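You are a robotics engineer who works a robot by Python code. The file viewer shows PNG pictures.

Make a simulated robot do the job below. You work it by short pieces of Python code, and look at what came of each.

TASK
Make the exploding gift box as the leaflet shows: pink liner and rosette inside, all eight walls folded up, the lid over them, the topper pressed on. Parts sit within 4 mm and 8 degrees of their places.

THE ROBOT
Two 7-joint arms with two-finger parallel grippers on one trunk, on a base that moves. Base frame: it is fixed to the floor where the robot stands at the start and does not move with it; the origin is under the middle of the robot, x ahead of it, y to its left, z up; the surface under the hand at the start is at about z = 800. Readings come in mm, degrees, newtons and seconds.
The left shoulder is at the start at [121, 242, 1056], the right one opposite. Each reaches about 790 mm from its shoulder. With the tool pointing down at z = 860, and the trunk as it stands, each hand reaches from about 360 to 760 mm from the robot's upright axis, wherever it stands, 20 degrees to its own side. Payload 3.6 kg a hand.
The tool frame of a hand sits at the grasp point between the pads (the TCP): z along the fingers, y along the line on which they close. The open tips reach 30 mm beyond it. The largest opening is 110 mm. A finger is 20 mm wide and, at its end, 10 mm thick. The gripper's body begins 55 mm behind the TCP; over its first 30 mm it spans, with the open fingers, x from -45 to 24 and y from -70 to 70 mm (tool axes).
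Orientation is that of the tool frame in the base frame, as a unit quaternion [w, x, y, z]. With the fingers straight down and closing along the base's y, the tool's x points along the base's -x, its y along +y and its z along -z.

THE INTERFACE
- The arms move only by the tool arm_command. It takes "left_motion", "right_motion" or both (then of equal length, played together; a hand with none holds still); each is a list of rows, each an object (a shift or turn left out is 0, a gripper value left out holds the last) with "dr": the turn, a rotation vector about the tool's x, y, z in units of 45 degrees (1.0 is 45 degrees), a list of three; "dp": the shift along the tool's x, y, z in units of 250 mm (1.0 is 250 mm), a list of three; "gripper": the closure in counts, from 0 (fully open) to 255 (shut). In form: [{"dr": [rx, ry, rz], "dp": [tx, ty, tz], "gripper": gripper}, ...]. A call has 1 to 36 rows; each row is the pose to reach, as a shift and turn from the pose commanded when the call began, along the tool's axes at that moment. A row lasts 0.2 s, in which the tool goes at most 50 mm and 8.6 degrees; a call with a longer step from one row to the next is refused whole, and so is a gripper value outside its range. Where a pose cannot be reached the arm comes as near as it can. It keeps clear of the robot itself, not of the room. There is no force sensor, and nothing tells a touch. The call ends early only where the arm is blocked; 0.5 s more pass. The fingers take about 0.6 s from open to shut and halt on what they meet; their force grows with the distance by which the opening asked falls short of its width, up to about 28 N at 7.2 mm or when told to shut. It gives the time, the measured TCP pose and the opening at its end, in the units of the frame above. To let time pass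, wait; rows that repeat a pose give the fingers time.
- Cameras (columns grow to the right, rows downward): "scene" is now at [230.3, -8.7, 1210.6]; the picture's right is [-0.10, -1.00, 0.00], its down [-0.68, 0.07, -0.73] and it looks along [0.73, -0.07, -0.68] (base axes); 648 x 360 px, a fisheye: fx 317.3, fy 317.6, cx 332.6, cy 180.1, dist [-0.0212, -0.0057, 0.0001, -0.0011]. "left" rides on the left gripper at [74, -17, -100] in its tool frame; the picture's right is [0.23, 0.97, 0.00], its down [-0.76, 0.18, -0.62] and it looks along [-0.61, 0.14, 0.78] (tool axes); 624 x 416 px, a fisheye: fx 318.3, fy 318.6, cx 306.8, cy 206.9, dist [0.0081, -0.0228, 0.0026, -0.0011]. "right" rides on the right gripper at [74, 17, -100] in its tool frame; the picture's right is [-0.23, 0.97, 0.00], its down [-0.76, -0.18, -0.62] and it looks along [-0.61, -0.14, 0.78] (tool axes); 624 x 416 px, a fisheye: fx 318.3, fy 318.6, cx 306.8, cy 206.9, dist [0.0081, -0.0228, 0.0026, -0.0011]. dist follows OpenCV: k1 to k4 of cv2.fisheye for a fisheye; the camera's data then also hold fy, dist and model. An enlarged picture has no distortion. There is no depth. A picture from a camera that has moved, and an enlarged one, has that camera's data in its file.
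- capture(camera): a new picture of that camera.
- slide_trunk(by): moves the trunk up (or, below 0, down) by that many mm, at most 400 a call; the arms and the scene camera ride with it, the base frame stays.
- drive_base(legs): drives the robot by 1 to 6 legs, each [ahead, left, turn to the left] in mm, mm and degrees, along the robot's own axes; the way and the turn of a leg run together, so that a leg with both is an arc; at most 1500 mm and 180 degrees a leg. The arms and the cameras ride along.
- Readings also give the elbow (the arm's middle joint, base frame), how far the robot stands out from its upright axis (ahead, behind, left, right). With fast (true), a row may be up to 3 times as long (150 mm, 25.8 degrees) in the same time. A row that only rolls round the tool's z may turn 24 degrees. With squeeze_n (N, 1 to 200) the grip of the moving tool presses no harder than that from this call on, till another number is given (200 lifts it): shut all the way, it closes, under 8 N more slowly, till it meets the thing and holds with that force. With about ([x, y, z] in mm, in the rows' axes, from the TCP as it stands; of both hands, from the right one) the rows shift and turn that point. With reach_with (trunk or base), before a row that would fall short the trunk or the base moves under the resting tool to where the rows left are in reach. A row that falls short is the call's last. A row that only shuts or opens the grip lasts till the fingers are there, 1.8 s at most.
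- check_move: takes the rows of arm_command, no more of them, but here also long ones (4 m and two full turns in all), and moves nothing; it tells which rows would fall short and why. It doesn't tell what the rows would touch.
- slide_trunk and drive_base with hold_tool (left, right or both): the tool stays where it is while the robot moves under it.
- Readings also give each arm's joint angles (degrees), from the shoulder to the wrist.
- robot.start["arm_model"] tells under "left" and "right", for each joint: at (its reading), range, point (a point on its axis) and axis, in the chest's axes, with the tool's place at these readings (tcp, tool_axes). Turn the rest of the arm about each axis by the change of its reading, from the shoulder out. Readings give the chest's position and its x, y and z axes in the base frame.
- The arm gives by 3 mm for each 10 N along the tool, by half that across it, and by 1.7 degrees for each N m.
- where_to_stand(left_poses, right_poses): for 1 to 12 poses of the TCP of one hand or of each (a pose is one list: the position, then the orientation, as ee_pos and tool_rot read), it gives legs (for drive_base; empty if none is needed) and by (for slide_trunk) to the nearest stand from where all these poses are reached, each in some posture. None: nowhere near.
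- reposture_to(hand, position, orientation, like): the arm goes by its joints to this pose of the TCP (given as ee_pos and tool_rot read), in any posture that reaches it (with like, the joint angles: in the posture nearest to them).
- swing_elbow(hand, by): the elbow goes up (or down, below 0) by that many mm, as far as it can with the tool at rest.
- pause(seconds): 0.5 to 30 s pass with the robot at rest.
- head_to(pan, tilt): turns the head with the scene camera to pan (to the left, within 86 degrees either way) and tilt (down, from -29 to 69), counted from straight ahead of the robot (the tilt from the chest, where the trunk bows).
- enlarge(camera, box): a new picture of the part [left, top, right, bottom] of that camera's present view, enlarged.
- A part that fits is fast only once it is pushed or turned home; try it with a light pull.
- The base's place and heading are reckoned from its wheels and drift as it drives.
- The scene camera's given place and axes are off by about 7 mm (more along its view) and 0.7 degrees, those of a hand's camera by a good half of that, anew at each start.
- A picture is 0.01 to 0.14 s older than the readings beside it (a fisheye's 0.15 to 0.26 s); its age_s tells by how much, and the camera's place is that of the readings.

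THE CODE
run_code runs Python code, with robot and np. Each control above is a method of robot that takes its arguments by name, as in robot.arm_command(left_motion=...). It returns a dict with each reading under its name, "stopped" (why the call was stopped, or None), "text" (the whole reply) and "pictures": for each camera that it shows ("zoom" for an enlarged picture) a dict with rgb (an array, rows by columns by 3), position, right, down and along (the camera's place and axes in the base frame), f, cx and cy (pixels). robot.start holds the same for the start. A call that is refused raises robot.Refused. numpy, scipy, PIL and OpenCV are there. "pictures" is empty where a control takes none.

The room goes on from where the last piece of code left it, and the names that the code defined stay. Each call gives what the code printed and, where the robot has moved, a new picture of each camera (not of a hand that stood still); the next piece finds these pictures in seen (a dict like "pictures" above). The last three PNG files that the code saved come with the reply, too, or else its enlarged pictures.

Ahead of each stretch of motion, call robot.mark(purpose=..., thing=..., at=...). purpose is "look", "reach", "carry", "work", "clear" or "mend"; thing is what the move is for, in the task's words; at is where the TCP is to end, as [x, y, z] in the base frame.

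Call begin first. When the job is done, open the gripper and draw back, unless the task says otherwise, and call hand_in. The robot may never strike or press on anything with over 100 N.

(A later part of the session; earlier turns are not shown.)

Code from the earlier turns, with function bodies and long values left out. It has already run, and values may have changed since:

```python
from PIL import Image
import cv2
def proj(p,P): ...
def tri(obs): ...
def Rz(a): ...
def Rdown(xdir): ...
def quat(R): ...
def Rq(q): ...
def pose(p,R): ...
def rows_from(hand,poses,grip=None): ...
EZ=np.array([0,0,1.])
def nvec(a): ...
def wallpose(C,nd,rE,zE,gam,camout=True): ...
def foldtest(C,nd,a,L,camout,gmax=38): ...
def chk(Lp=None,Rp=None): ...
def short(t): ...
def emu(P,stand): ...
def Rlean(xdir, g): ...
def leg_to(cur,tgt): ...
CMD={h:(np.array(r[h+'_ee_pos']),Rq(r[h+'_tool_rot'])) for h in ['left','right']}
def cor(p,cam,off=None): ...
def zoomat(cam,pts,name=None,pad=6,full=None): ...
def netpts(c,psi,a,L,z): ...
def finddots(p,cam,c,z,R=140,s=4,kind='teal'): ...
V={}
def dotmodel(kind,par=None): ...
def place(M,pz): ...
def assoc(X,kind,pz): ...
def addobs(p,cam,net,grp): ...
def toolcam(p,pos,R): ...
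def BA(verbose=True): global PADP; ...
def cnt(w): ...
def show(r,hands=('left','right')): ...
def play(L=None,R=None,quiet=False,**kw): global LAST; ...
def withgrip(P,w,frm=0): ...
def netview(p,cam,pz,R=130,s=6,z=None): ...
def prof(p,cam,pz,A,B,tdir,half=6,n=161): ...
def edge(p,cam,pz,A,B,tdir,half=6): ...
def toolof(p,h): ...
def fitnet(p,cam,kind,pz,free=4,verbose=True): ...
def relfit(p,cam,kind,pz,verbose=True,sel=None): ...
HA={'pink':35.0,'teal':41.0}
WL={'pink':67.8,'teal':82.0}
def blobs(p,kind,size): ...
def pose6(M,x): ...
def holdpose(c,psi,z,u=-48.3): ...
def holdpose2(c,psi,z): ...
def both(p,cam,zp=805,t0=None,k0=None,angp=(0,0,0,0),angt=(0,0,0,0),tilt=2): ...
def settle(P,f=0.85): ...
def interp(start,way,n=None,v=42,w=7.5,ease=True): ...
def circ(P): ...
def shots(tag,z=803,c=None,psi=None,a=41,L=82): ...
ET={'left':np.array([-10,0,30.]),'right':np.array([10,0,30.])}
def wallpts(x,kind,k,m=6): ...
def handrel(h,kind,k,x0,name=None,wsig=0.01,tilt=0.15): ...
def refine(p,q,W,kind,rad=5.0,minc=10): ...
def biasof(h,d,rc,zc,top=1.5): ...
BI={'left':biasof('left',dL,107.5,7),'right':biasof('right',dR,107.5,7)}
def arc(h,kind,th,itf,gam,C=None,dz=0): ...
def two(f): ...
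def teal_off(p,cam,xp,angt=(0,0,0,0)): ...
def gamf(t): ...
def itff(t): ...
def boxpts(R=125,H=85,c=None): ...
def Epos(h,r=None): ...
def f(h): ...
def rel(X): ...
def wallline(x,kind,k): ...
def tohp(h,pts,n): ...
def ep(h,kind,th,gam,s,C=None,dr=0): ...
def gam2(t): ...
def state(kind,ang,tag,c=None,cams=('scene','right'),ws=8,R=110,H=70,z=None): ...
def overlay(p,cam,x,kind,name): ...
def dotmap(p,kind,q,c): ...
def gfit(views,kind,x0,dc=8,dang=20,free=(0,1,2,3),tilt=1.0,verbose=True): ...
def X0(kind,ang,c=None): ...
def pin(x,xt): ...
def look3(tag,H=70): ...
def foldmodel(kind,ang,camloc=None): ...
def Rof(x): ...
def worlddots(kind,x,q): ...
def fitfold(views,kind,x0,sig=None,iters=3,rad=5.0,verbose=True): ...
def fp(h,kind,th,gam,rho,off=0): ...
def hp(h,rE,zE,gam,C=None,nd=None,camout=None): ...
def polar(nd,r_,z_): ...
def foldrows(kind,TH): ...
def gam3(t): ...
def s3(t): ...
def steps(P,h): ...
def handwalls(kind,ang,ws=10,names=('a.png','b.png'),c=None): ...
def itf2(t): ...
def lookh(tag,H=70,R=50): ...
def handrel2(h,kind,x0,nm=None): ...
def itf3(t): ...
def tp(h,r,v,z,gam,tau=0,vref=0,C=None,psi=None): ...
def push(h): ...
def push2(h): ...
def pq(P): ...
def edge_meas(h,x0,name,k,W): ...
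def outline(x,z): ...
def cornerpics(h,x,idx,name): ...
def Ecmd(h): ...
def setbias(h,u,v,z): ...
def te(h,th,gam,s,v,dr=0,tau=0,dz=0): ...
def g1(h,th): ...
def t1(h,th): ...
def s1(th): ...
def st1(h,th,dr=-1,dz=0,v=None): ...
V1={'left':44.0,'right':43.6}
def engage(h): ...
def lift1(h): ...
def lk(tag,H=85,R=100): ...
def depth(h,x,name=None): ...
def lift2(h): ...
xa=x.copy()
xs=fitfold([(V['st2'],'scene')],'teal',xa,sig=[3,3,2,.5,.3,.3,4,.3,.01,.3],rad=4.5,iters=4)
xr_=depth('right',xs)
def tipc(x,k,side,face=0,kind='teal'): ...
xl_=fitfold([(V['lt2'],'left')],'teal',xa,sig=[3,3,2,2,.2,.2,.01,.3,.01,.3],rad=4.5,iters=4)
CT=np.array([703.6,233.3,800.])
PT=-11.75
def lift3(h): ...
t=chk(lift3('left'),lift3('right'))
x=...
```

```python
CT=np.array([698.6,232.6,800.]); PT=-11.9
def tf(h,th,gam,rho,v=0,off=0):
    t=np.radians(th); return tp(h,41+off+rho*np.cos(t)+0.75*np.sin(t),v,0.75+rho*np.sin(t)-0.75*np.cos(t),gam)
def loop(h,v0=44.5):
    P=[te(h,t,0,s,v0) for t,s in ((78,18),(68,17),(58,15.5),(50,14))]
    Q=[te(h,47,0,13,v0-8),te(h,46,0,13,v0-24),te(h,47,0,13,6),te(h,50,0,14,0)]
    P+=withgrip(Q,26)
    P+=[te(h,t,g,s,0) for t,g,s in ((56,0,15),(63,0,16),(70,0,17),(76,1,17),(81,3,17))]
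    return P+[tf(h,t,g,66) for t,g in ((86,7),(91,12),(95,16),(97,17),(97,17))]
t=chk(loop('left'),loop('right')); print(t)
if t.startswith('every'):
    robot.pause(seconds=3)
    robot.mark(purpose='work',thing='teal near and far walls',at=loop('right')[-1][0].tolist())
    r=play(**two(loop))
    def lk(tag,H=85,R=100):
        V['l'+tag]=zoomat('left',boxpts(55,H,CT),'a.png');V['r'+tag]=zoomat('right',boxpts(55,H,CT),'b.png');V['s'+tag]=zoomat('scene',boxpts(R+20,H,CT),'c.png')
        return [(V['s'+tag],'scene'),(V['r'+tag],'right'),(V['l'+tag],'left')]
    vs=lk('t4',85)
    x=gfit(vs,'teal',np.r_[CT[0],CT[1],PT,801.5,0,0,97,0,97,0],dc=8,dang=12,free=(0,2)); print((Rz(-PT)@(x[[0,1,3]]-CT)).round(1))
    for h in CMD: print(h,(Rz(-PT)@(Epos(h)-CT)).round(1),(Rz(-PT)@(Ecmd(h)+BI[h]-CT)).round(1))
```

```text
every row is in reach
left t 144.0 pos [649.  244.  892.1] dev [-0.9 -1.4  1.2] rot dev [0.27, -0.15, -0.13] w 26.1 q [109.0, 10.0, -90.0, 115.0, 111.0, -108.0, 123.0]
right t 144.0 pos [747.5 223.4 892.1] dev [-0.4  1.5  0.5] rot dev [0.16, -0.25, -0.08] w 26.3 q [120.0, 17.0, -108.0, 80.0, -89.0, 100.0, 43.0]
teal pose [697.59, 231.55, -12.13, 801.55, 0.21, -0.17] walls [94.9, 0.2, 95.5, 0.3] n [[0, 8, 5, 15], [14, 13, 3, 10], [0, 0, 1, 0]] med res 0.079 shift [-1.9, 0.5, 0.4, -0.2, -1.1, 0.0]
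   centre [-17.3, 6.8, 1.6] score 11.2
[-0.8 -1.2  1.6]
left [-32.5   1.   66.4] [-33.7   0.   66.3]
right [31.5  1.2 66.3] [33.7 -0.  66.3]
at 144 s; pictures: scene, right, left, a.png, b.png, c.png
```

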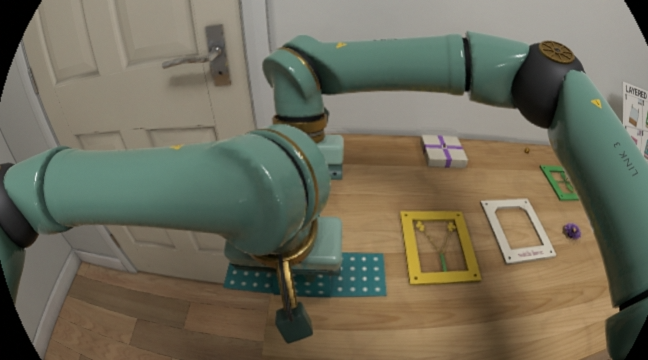

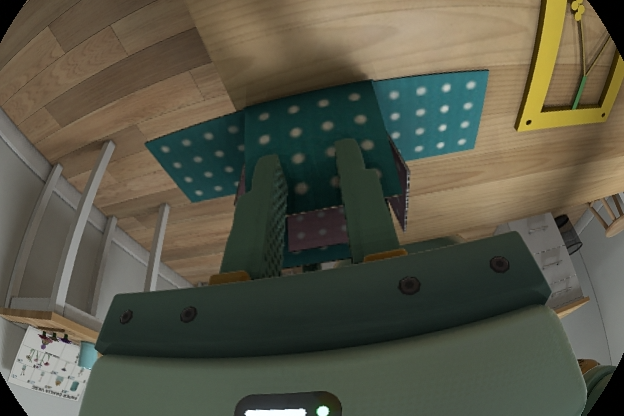

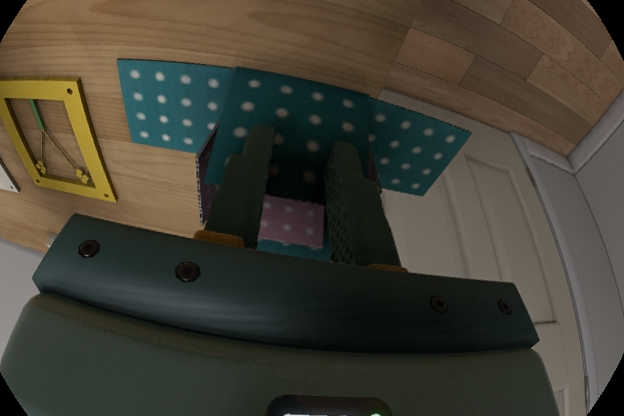

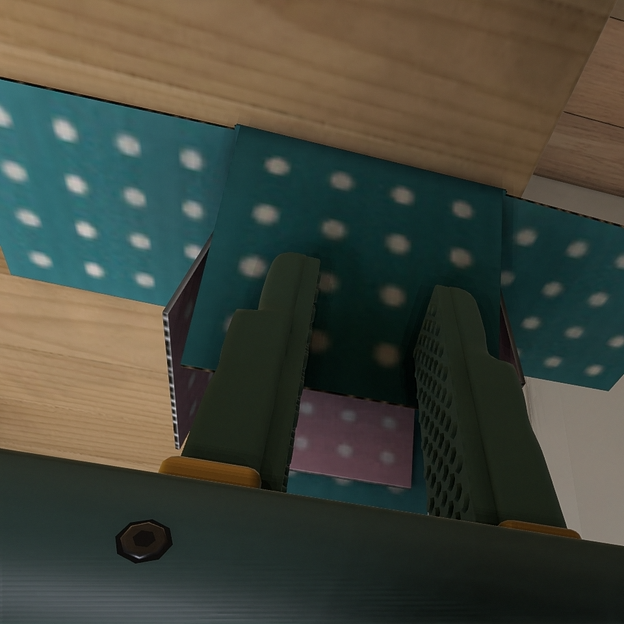

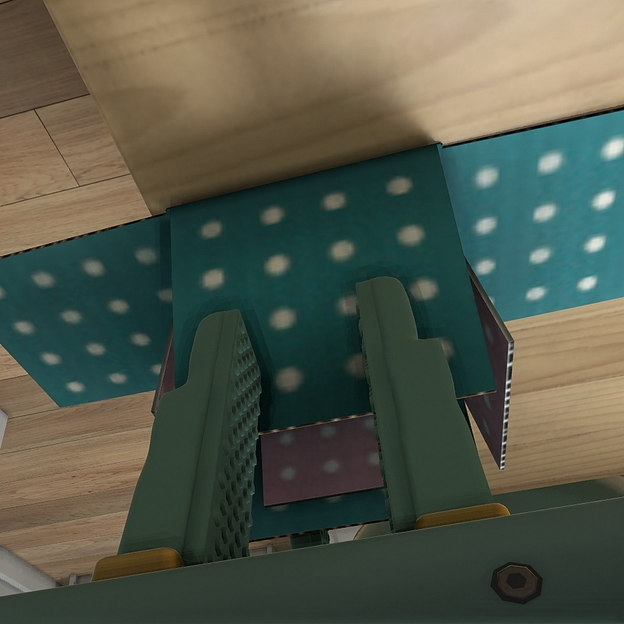

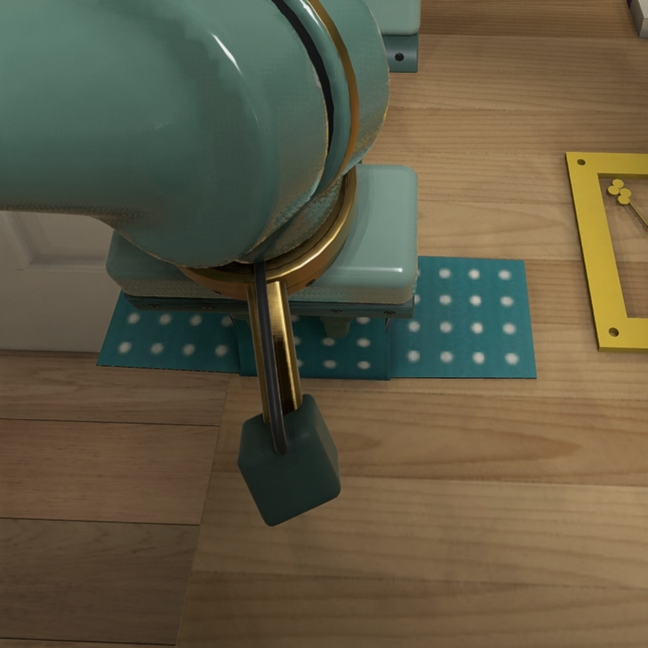

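```python
CT=np.array([697.6,231.6,800.]); PT=-12.1
def cre(h): return [tf(h,t,g,66,v=0.5) for t,g in ((100,19),(104,22),(107,24),(109.5,26),(110,26),(110,26))]
t=chk(cre('left'),cre('right')); print(t)
if t.startswith('every'):
    r=play(**two(cre))
    vs=lk('t5',85)
    x=gfit(vs,'teal',np.r_[CT[0],CT[1],PT,801.5,0,0,108,0,108,0],dc=5,dang=10,free=(0,2)); print((Rz(-PT)@(x[[0,1,3]]-CT)).round(1))
    for h in CMD: print(h,(Rz(-PT)@(Epos(h)-CT)).round(1),(Rz(-PT)@(Ecmd(h)+BI[h]-CT)).round(1))
```

```text
every row is in reach
left t 145.3 pos [658.3 241.1 883.6] dev [-1.3 -1.7 -0.8] rot dev [0.19, -0.05, 0.01] w 26.0 q [108.0, 11.0, -92.0, 119.0, 99.0, -108.0, 127.0]
right t 145.3 pos [737.8 224.7 885.3] dev [1.3 1.3 0.3] rot dev [-0.34, -0.04, -0.08] w 26.4 q [117.0, 16.0, -108.0, 75.0, -85.0, 106.0, 37.0]
teal pose [697.63, 231.08, -12.01, 801.47, -0.09, 0.03] walls [107.2, 0.3, 106.5, 0.2] n [[1, 1, 2, 13], [0, 0, 2, 0], [0, 9, 12, 14]] med res 0.07 shift [0.7, 1.5, 0.5, 2.0, -0.9, -0.0]
   centre [-17.1, 6.3, 1.5] score 11.4
[ 0.1 -0.5  1.5]
left [-18.3   1.1  61. ] [-19.1   0.5  63. ]
right [18.7  1.6 62.7] [19.1  0.5 63. ]
at 145 s; pictures: scene, right, left, a.png, b.png, c.png
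```

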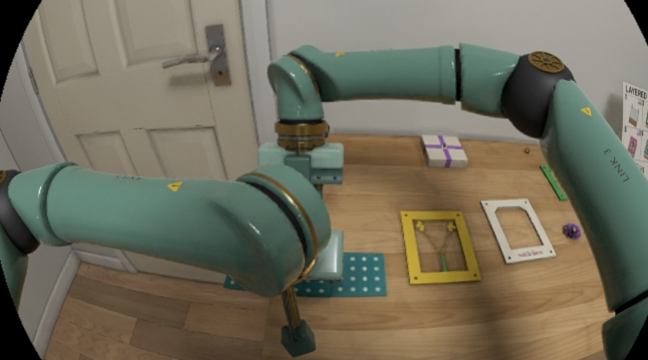

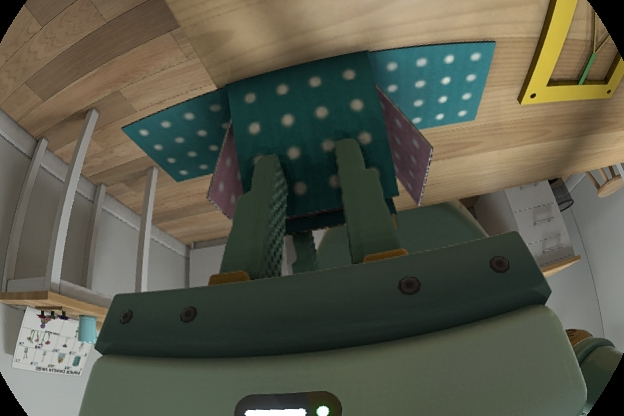

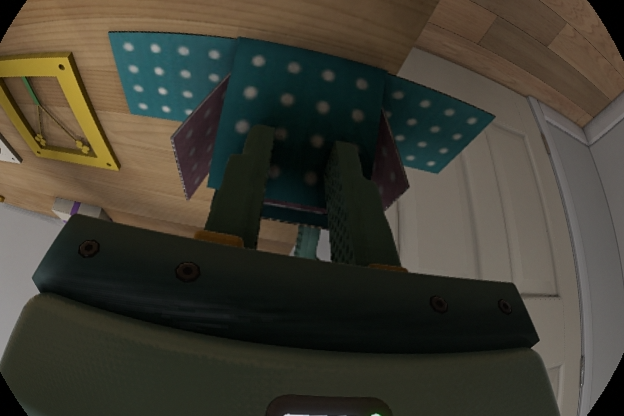

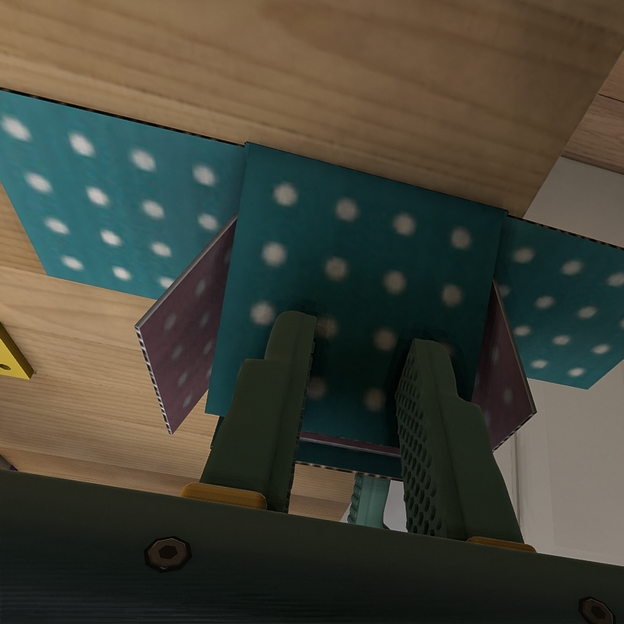

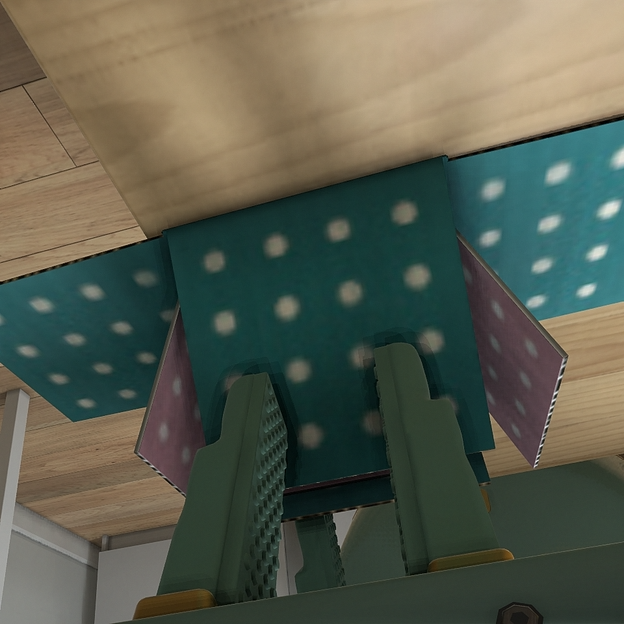

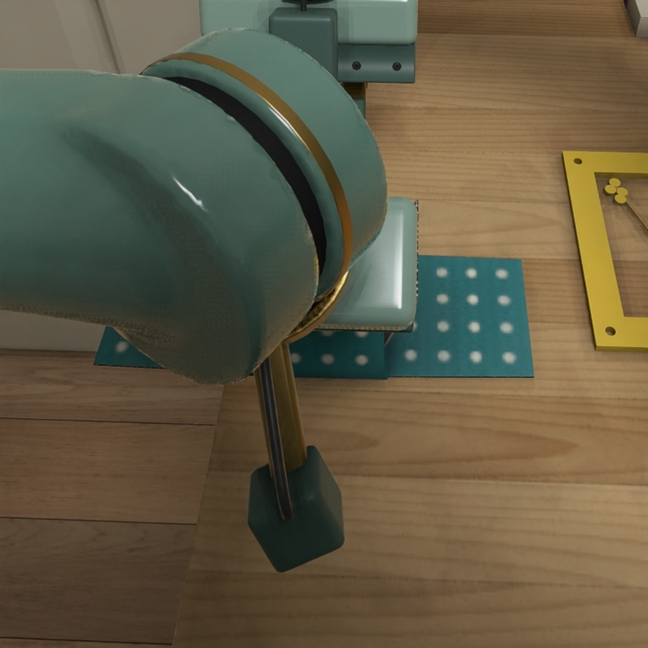

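```python
xp=gfit(vs[1:],'pink',np.r_[CT[0],CT[1],PT,803,0,0,103,68,103,68],dc=2,dang=10,free=(1,3))
r=play(**two(lambda h:[tf(h,t,g,66.5,v=0.5) for t,g in ((111.5,27),(112.5,27.5),(112.5,27.5))]))
r=robot.pause(seconds=15); LAST=r; show(r)
vs=lk('t6',85)
x=gfit(vs,'teal',np.r_[CT[0],CT[1],PT,801.5,0,0,109,0,109,0],dc=3,dang=6,free=(0,2)); print((Rz(-PT)@(x[[0,1,3]]-CT)).round(1))
xp=gfit(vs[1:],'pink',np.r_[CT[0],CT[1],PT,803,0,0,106,66,106,66],dc=2,dang=10,free=(1,3))
for h in CMD: print(h,(Rz(-PT)@(Epos(h)-CT)).round(1),(Rz(-PT)@(Ecmd(h)+BI[h]-CT)).round(1))
```

```text
pink pose [697.77, 230.26, -12.1, 804.77, -0.33, 0.77] walls [103.0, 72.0, 103.0, 71.3] n [[0, 3, 0, 8], [0, 3, 0, 7]] med res 0.069 shift [2.3, 0.1, -0.8]
   centre [-16.8, 5.5, 4.8] score 1.6
left t 146.1 pos [658.8 241.1 884.9] dev [-3.  -1.3  1.7] rot dev [0.2, 0.38, -0.15] w 26.1 q [108.0, 11.0, -92.0, 120.0, 98.0, -108.0, 127.0]
right t 146.1 pos [737.1 223.6 884.4] dev [ 2.9 -0.3  0.5] rot dev [-0.25, -0.35, -0.38] w 26.4 q [116.0, 16.0, -108.0, 74.0, -84.0, 106.0, 36.0]
left t 161.1 pos [658.9 241.3 884.8] dev [-2.9 -1.1  1.6] rot dev [0.2, 0.61, -0.04] w 26.1 q [108.0, 11.0, -92.0, 120.0, 98.0, -108.0, 127.0]
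right t 161.1 pos [737.2 223.9 884.5] dev [ 3.  -0.   0.6] rot dev [-0.34, -0.34, -0.24] w 26.4 q [116.0, 16.0, -108.0, 74.0, -84.0, 106.0, 36.0]
teal pose [697.4, 230.94, -12.04, 801.39, -0.0, 0.03] walls [110.8, 0.3, 107.2, 0.1] n [[0, 0, 2, 13], [0, 0, 3, 0], [1, 8, 13, 14]] med res 0.086 shift [10.4, -0.6, 1.6, -0.5, 0.8, -0.8]
   centre [-17.3, 6.1, 1.4] score 11.7
[-0.1 -0.7  1.4]
pink pose [697.75, 230.75, -12.22, 804.11, -0.07, 0.64] walls [106.0, 72.3, 106.0, 70.4] n [[0, 4, 0, 8], [0, 4, 0, 7]] med res 0.082 shift [-0.2, 1.2, -1.2]
   centre [-17.0, 6.0, 4.1] score 2.1
left [-17.4   1.4  62.6] [-16.2   0.5  62.5]
right [17.8  0.8 62.3] [16.2  0.5 62.5]
at 161 s; pictures: scene, a.png, b.png, c.png
```

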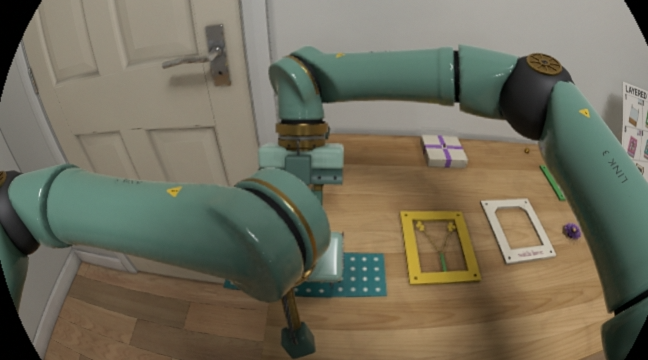

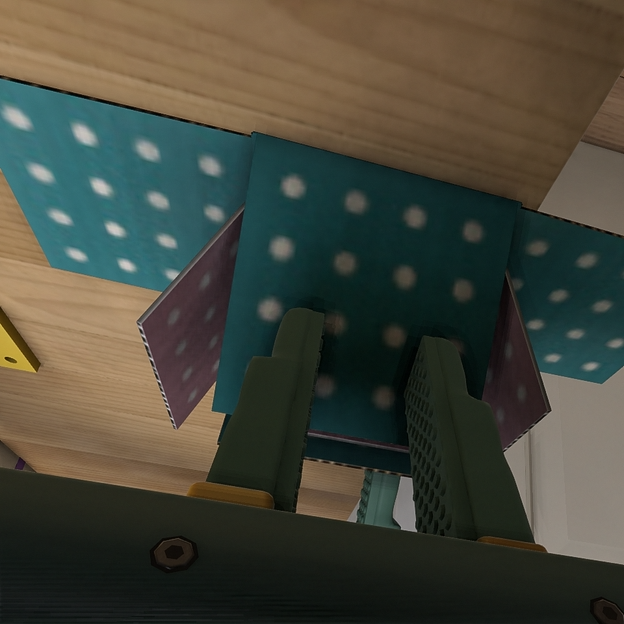

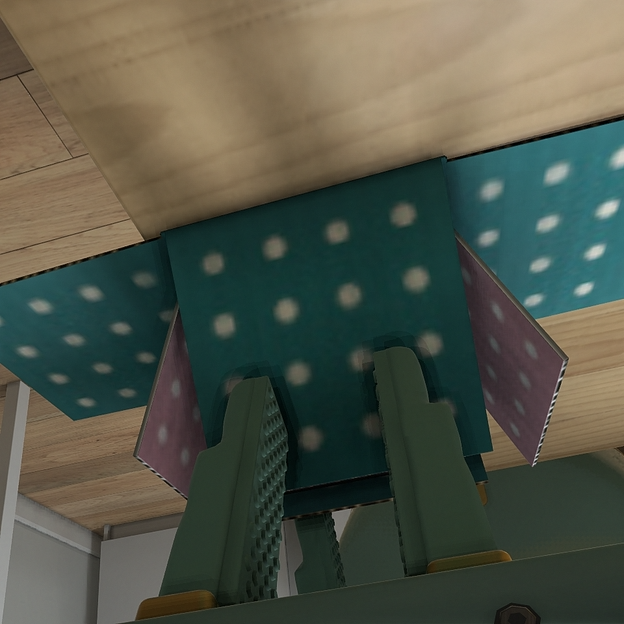

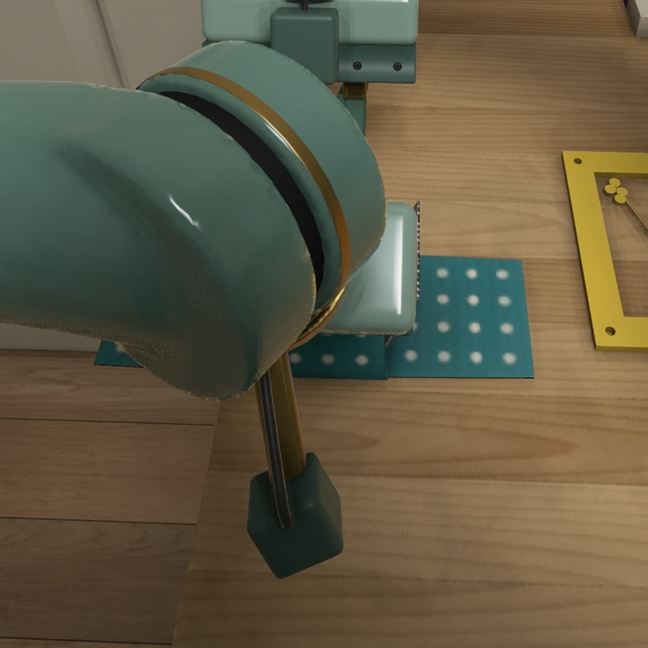

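```python
CT=np.array([697.4,231.0,800.]); PT=-12.05
CT1=np.array([715.0,246.7,800.]); CN=CT1+nvec(-11.95)*(-6)+nvec(78.05)*0.9; PN=-12.4
def op(h,nd,r,z,gam=0,C=None,lat=0):
    C=CT if C is None else C
    p,R=wallpose(C+nvec(nd+90)*lat,nd,r,z,gam,True); return (p-BI[h],R)
BI['left']=np.array([-0.5,-1.5,0.5]); BI['right']=np.array([-0.5,0.,0.])
rl=lambda h:[tf(h,t,g,66,v=0.5) for t,g in ((109,26),(103,22),(95,16),(86,10),(76,6))]
L=rl('left')+withgrip([op('left',PT+180-a,r_,z,g) for a,r_,z,g in ((3,74,62,3),(10,86,60,0),(18,92,57,0),(26,95,54,0),(34,97,50,0),(42,98,46,0),(50,98,42,0),(58,98,37,0),(66,98,32,0),(74,98,27,0),(82,98,21,0),(87.5,98,17,0),(90,98,15,0),(90,98,14.5,0))],94,3)
Rr=rl('right'); Rw=interp(Rr[-1],[tp('right',90,12,60,8),tp('right',132,44,22,12,C=CN,psi=PN)],n=len(L)-5)
Rr=Rr+withgrip(Rw,4,3)
t=chk(L,Rr); print(t)
if t.startswith('every'):
    robot.mark(purpose='reach',thing='teal net (its flat left wall, to turn it)',at=L[-1][0].tolist())
    r=play(L,Rr)
    V['l7']=zoomat('left',boxpts(75,85,CT+nvec(PT+90)*50),'a.png');V['r7']=zoomat('right',boxpts(70,85,CT),'b.png');V['s7']=zoomat('scene',boxpts(120,85,CT),'c.png')
    vs=[(V['s7'],'scene'),(V['r7'],'right'),(V['l7'],'left')]
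    x=gfit(vs,'teal',np.r_[CT[0],CT[1],PT,801.5,0,0,84,0,84,0],dc=4,dang=10,free=(0,2)); print((Rz(-PT)@(x[[0,1,3]]-CT)).round(1))
    xp=gfit(vs,'pink',np.r_[CT[0],CT[1],PT,803,0,0,82,80,82,80],dc=3,dang=10); print((Rz(-PT)@(xp[[0,1,3]]-x[[0,1,3]])).round(1))
```

```text
right hand would fall short: row 18, 19 (row 18: the arm is stretched; short by 3.0 mm and 0.0 degrees; the last pose is in reach with the trunk moved by -150.0 mm; with reach_with the robot looks for a place from which the rows are in reach)
at 161 s; pictures: scene
```

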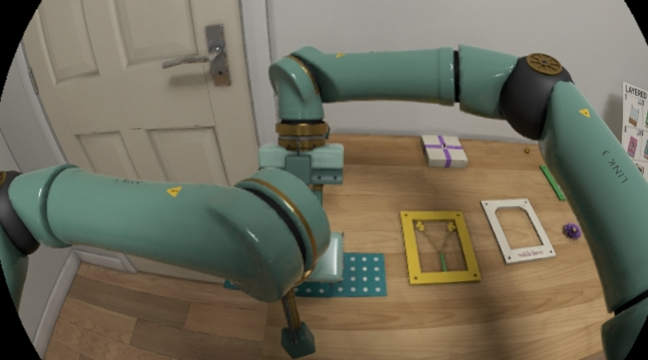

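```python
def inframe(C,psi,f):
    global CT,PT
    a,b=CT,PT; CT,PT=C,psi
    try: return f()
    finally: CT,PT=a,b
Rr=rl('right'); Rw=interp(Rr[-1],[tp('right',90,12,60,8),inframe(CN,PN,lambda:te('right',0,11,9,44,6,6,26))],n=len(L)-5)
Rr=Rr+withgrip(Rw,4,3)
t=chk(L,Rr); print(t)
if t.startswith('every'):
    robot.mark(purpose='reach',thing='teal net (its flat left wall, to turn it)',at=L[-1][0].tolist())
    r=play(L,Rr)
    V['l7']=zoomat('left',boxpts(75,85,CT+nvec(PT+90)*50),'a.png');V['r7']=zoomat('right',boxpts(70,85,CT),'b.png');V['s7']=zoomat('scene',boxpts(120,85,CT),'c.png')
    vs=[(V['s7'],'scene'),(V['r7'],'right'),(V['l7'],'left')]
    x=gfit(vs,'teal',np.r_[CT[0],CT[1],PT,801.5,0,0,84,0,84,0],dc=4,dang=10,free=(0,2)); print((Rz(-PT)@(x[[0,1,3]]-CT)).round(1))
    xp=gfit(vs,'pink',np.r_[CT[0],CT[1],PT,803,0,0,82,80,82,80],dc=3,dang=10); print((Rz(-PT)@(xp[[0,1,3]]-x[[0,1,3]])).round(1))
```

```text
every row is in reach
left t 165.3 pos [719.6 336.9 844.6] dev [-0.8 -1.2  0.6] rot dev [0.07, -0.09, 0.12] w 93.8 q [85.0, 18.0, -68.0, 97.0, 122.0, -136.0, 17.0]
right t 165.3 pos [857.4 260.1 844.5] dev [-1.3  1.2 -0.1] rot dev [-0.26, -0.03, -0.05] w 4.3 q [109.0, -1.0, -110.0, 37.0, -91.0, 100.0, 22.0]
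teal pose [697.78, 230.99, -12.14, 800.82, 0.06, -0.02] walls [83.0, 0.3, 86.1, 0.4] n [[0, 11, 16, 14], [0, 1, 0, 4], [0, 16, 0, 0]] med res 0.085 shift [0.6, 0.1, 2.2, -2.6, -1.0, -2.8]
   centre [-17.0, 6.3, 0.8] score 9.7
[0.4 0.1 0.8]
pink pose [698.75, 231.94, -11.9, 803.52, 0.04, 0.23] walls [84.0, 73.6, 72.0, 90.0] n [[13, 12, 0, 0], [0, 0, 0, 0], [0, 0, 0, 0]] med res 0.06 shift [0.0, 0.0, 0.0, 0.0, 0.0, 0.0]
   centre [-16.2, 7.4, 3.5] score 4.5
[0.7 1.1 2.7]
at 165 s; pictures: scene, right, left, a.png, b.png, c.png
```

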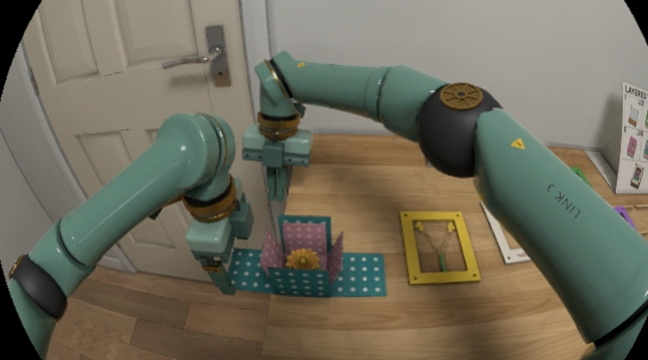

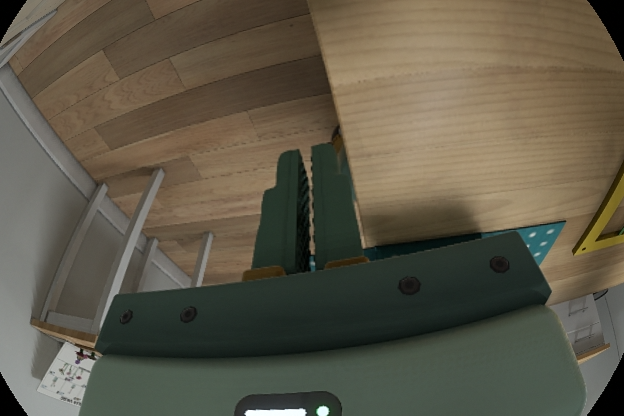

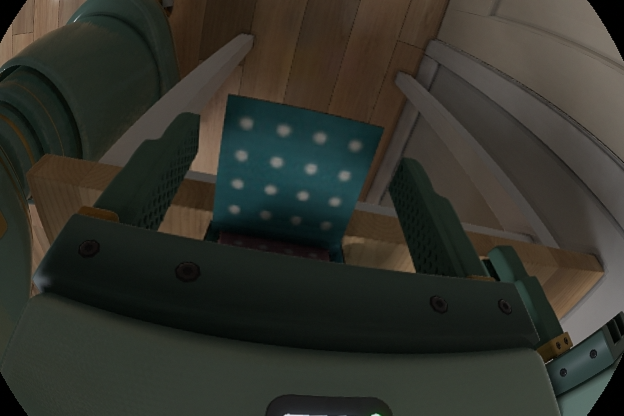

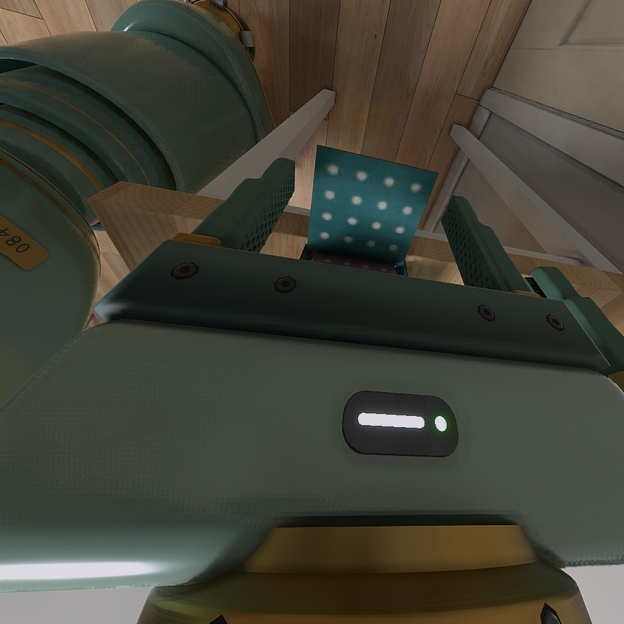

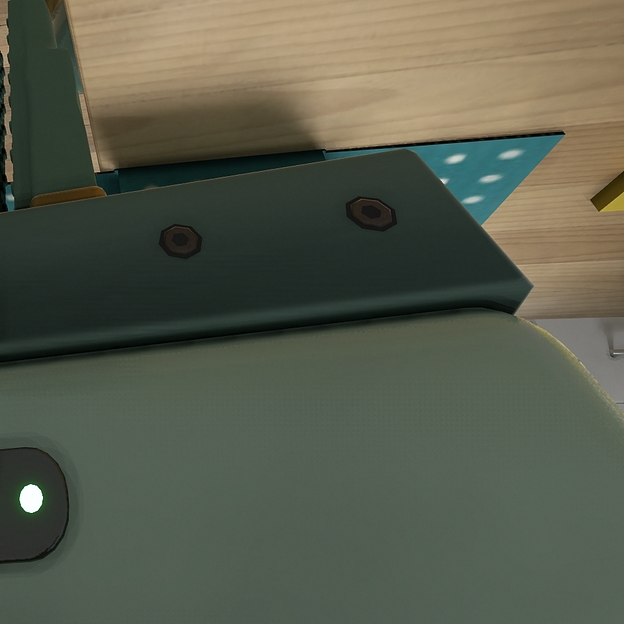

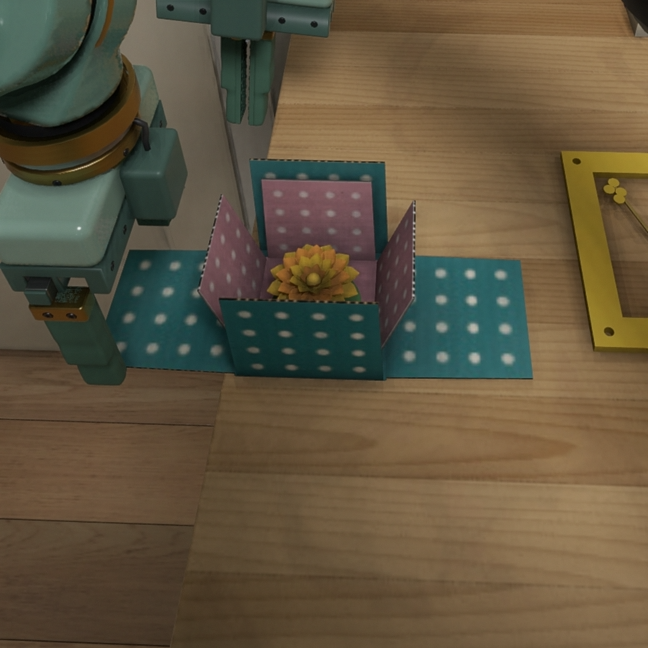

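```python
x[6]=86
d,xx=handrel('left','teal',1,x,'a.png',wsig=1.0)
print((Rz(-PT)@(Epos('left')-CT)).round(1),(Rz(-PT)@(Ecmd('left')+BI['left']-CT)).round(1))
xs=fitfold([(V['s7'],'scene')],'teal',x,sig=[3,3,2,1,.3,.3,3,1,3,1],rad=4.5,iters=4)
for a in (82,84,86,88):
    y=xs.copy(); y[6]=a
    print(a,proj(cor(V['s7'],'scene'),[tipc(y,0,1),tipc(y,0,-1)]).round(1).tolist())
Image.fromarray(V['s7']['rgb'][130:400,180:450]).resize((1080,1080),Image.LANCZOS).save('b.png')
```

```text
teal pose [695.33, 230.05, -12.15, 798.14, 0.07, -0.01] walls [86.0, 0.7, 86.1, 0.4] n [[0, 16, 0, 0]] med res 0.051 shift []
left E: r 98.07 lat -0.05 above top 14.79 yaw -0.09
[-0.3 98.2 14.6] [-0.  98.  14.5]
teal pose [697.78, 231.0, -12.14, 800.84, 0.03, -0.0] walls [86.0, 0.3, 86.1, 0.4] n [[0, 11, 16, 14]] med res 0.081 shift []
82 [[251.4, 150.4], [384.6, 153.6]]
84 [[250.6, 153.6], [384.4, 156.9]]
86 [[249.7, 157.1], [384.2, 160.4]]
88 [[248.9, 160.7], [384.0, 164.0]]
at 165 s; pictures: a.png, b.png
```

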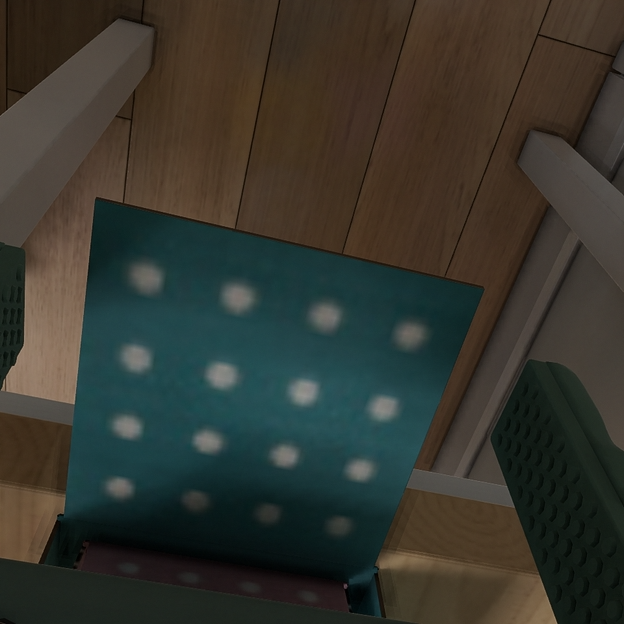

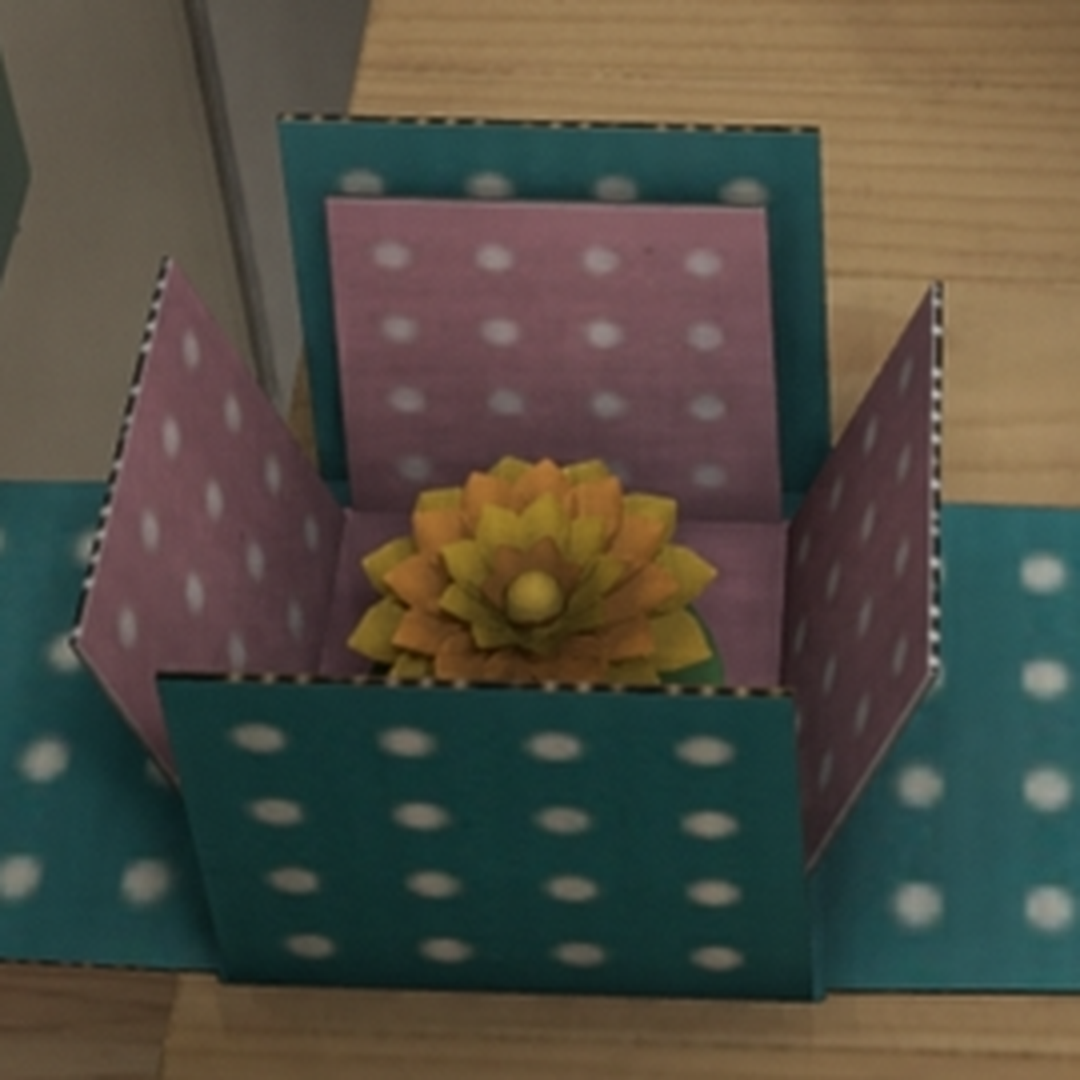

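```python
CT=np.array([697.7,231.0,800.]); PT=-12.14
nd0=PT+90; nd1=PN+180
D=[op('left',nd0,98,z) for z in (9,3,-1,-2)]
def swing():
    P=[op('left',nd0,98,0.5,-0.8),op('left',nd0+1,98,2.3,-1.5)]
    f=np.r_[0.04,0.1,np.linspace(0.175,0.925,11),0.975,0.997,1]
    for a in f:
        b=np.clip((a-0.35)/0.65,0,1); b=b*b*(3-2*b)
        P.append(op('left',nd0+(nd1-nd0)*a,98,2.3,-1.5,C=CT+(CN-CT)*b))
    return P+[P[-1]]
t=chk(D+swing(),None); print(t)
if t.startswith('every'):
    robot.mark(purpose='reach',thing='teal net (its flat left wall, to turn it)',at=D[-1][0].tolist())
    r=play(withgrip(D,86)+[(D[-1][0],D[-1][1],255)],None,squeeze_n=12)
    if 72<r['left_width']<81:
        robot.mark(purpose='carry',thing='teal net (quarter turn, to the table edge)',at=swing()[-1][0].tolist())
        r=play(swing(),None)
        V['s8']=zoomat('scene',boxpts(125,85,CN),'c.png')
        x=gfit([(V['s8'],'scene')],'teal',np.r_[CN[0],CN[1],PN,802,0,0,0,86,0,86],dc=5,dang=4,free=(0,1,2,3),tilt=2); print((Rz(-PN)@(x[[0,1,3]]-CN)).round(1))
```

```text
every row is in reach
left t 167.2 pos [721.  337.  829.5] dev [ 0.1 -1.1  2. ] rot dev [0.11, 0.23, 0.12] w 77.6 q [83.0, 18.0, -68.0, 96.0, 119.0, -135.0, 15.0]
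left t 171.3 pos [605.3 270.  833.8] dev [ 0.2 -3.3  1.7] rot dev [-0.16, 0.02, 0.34] w 77.5 q [100.0, 14.0, -91.0, 114.0, 120.0, -110.0, 119.0]
teal pose [710.32, 249.82, -12.4, 802.0, 0.0, 0.0] walls [-4.0, 85.0, -1.0, 82.0] n [[0, 0, 0, 0]] med res 0.0 shift []
   centre [-8.6, 27.3, 2.0] score 0.6
[0.8 1.2 2. ]
at 171 s; pictures: scene, left, c.png
```

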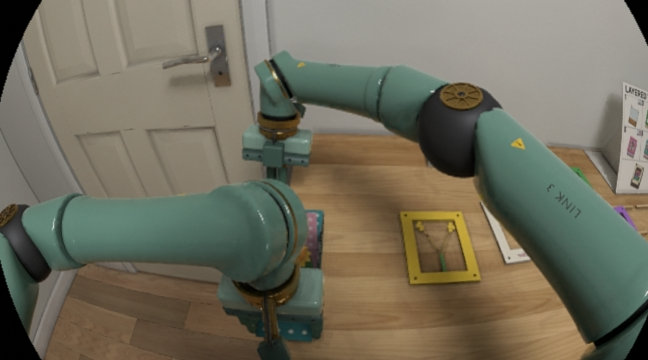

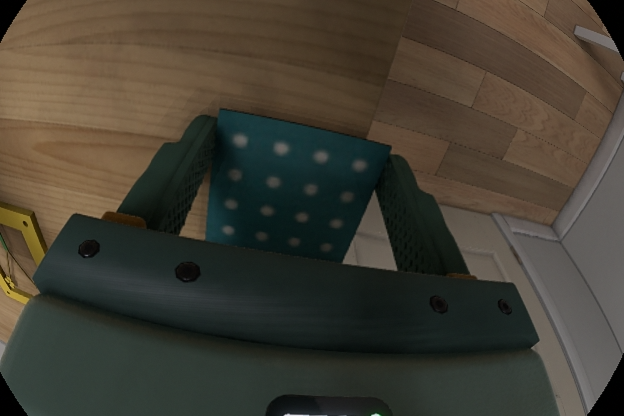

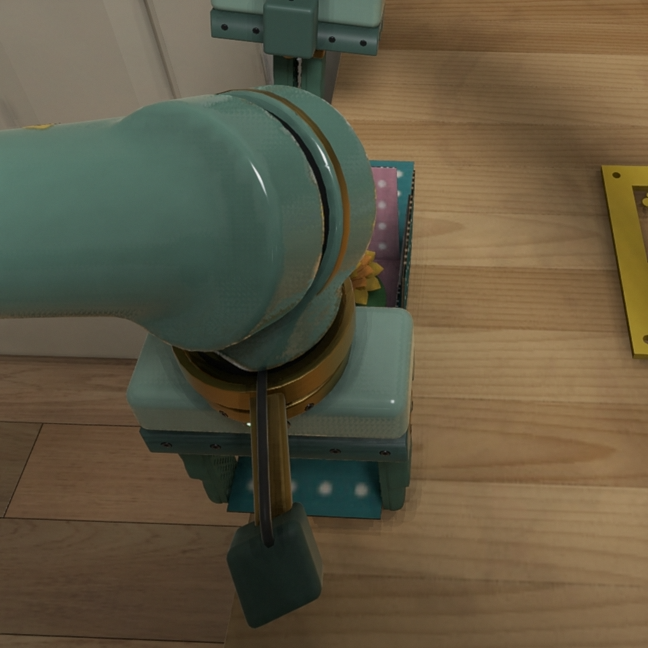

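```python
CT=CN.copy(); PT=PN
x0=np.r_[CT[0],CT[1],PT,801.5,0,0,0,86,0,86]
def edge2(h,x0,name,W,ve=28,ws=1.0):
    sgn=-1 if h=='left' else 1; k=2 if h=='left' else 0
    c=np.array([x0[0],x0[1],800.])
    pts=np.array([c+nvec(x0[2])*sgn*u+nvec(x0[2]+90)*v for u in (70,175) for v in (-45,65)])
    p=zoomat(h,pts)
    sg=[6,6,3,4,.15,.15,.01,.01,.01,.01]; sg[6+k]=ws
    x=fitfold([(p,h)],'teal',x0,sig=sg,rad=6,iters=4)
    pt,Rt=toolof(p,h); q=cor(p,h); Rn=Rz(x[2]); o=x[[0,1,3]]
    E=pt+Rt@ET[h]; print(h,'E rel card top',(Rn.T@(E-o)).round(2),' reading rel CT',(Rz(-PT)@(Epos(h)-CT)).round(2),'cmd',(Rz(-PT)@(Ecmd(h)+BI[h]-CT)).round(2))
    im=p['rgb'].copy()
    def dr(P,col):
        for a in proj(q,P): cv2.circle(im,(int(round(a[0])),int(round(a[1]))),1,col,-1)
    dr(np.array([o+Rn@np.array([sgn*u,ve,-1.5]) for u in np.arange(126,200,6)]),(255,0,0))
    dr(np.array([o+Rn@np.array([sgn*123.4,v,82*np.sin(np.radians(x[6+k]))]) for v in np.linspace(-38.3,38.3,12)]),(255,255,0))
    Image.fromarray(im).resize((im.shape[1]*3//2,im.shape[0]*3//2),Image.LANCZOS).save(name)
    return p,x
xa=x0.copy(); xa[8]=2.5; xa[1]-=2
pl,xl=edge2('left',xa,'a.png',77); pr,xr=edge2('right',x0,'b.png',4,ws=.3)
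```

```text
teal pose [711.48, 246.53, -12.72, 803.98, -0.01, 0.01] walls [0.0, 86.0, 1.9, 86.0] n [[0, 0, 16, 0]] med res 0.044 shift []
left E rel card top [-98.9   0.2  -1.3]  reading rel CT [-96.9  -1.7   3.5] cmd [-98.   -0.    2.3]
teal pose [710.28, 246.57, -12.93, 802.79, 0.01, -0.14] walls [-0.0, 86.0, 0.0, 86.0] n [[16, 0, 0, 0]] med res 0.037 shift []
right E rel card top [126.2  48.8  15.6]  reading rel CT [127.   45.2  16.5] cmd [127.7  44.9  17.2]
at 171 s; pictures: a.png, b.png
```

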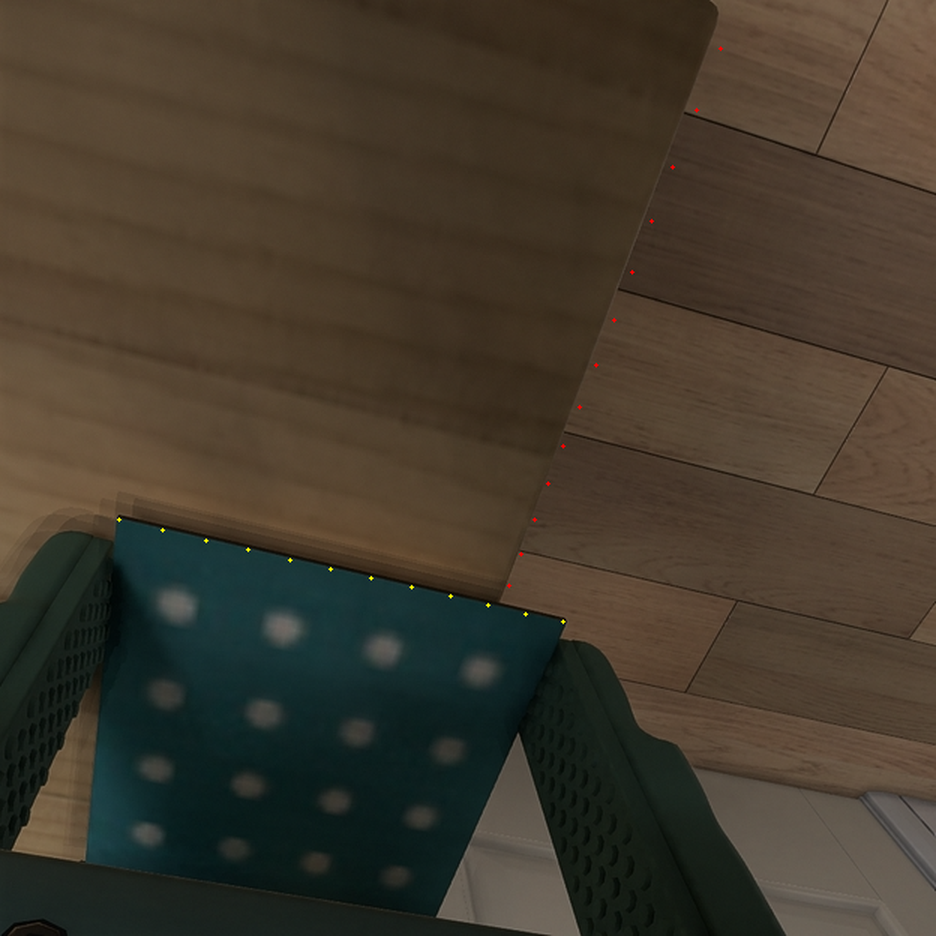

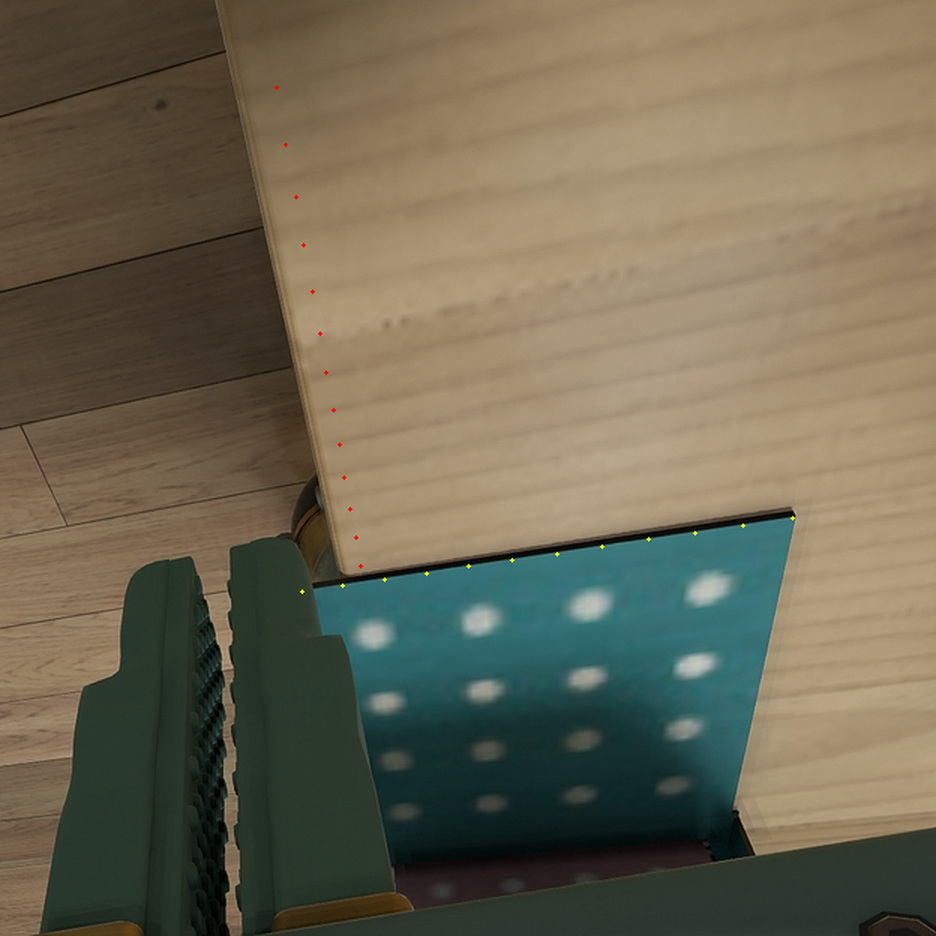

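```python
C2=CN+nvec(PN+90)*2.3; nd2=nd1+1.05
P=[op('left',nd1+0.5,98,1.6,-1.2,C=(CN+C2)/2),op('left',nd2,98,0.2,-0.5,C=C2),op('left',nd2,98,-0.5,0,C=C2)]
P+=[(P[-1][0],P[-1][1],cnt(92))]
CT=np.array([711.2,248.7,800.]); PT=-11.8
BI['left']=np.array([0.5,-3.0,1.0])
Q=[tp('left',100,1,6,1),tp('left',106,8,13,5)]
Q2=interp(Q[-1],[te('left',0,22,9,43.5,8.5,0,22)],n=7)
A=P+Q+withgrip(Q2,4)+[Q2[-1]]
t=chk(A,None); print(t)
if t.startswith('every'):
    robot.mark(purpose='carry',thing='teal net (quarter turn, to the table edge)',at=P[-1][0].tolist())
    r=play(P,None,squeeze_n=12)
    robot.mark(purpose='reach',thing='last two teal walls',at=A[-1][0].tolist())
    r=play(A[len(P):],None,squeeze_n=200)
    x0=np.r_[CT[0],CT[1],PT,801.5,0,0,0,86,0,86]
    pl,xl=edge2('left',x0,'a.png',4,ws=.3); pr,xr=edge2('right',x0,'b.png',4,ws=.3)
    V['s8']=zoomat('scene',boxpts(125,85,CT),'c.png')
    x=gfit([(V['s8'],'scene')],'teal',x0,dc=3,dang=4,free=(1,3),tilt=.3)
```

```text
every row is in reach
left t 172.3 pos [604.  272.3 828.4] dev [-0.4 -1.5 -0.6] rot dev [-0.34, 0.03, -0.13] w 91.5 q [98.0, 14.0, -90.0, 116.0, 118.0, -111.0, 121.0]
left t 174.4 pos [573.7 323.1 837.7] dev [-0.  -1.7  1. ] rot dev [-0.19, 0.12, 0.19] w 3.5 q [100.0, 24.0, -97.0, 142.0, 96.0, -114.0, 139.0]
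teal pose [711.32, 249.78, -11.76, 800.36, 0.05, -0.11] walls [-0.0, 86.0, 0.3, 86.0] n [[0, 0, 16, 0]] med res 0.054 shift []
left E rel card top [-128.9   44.4   12.5]  reading rel CT [-129.3   44.7   13.6] cmd [-128.5   43.5   13.7]
teal pose [711.91, 249.31, -11.84, 801.35, -0.05, -0.09] walls [0.9, 86.0, 0.0, 86.0] n [[14, 0, 0, 0]] med res 0.043 shift []
right E rel card top [127.   43.9  15.9]  reading rel CT [125.5  43.8  16.6] cmd [126.3  43.3  17.2]
teal pose [711.03, 249.06, -11.73, 800.72, 0.65, 0.06] walls [-0.0, 85.2, 0.1, 82.0] n [[0, 3, 15, 0]] med res 0.051 shift []
   centre [-7.7, 26.7, 0.7] score 2.6
at 174 s; pictures: scene, left, a.png, b.png, c.png
```

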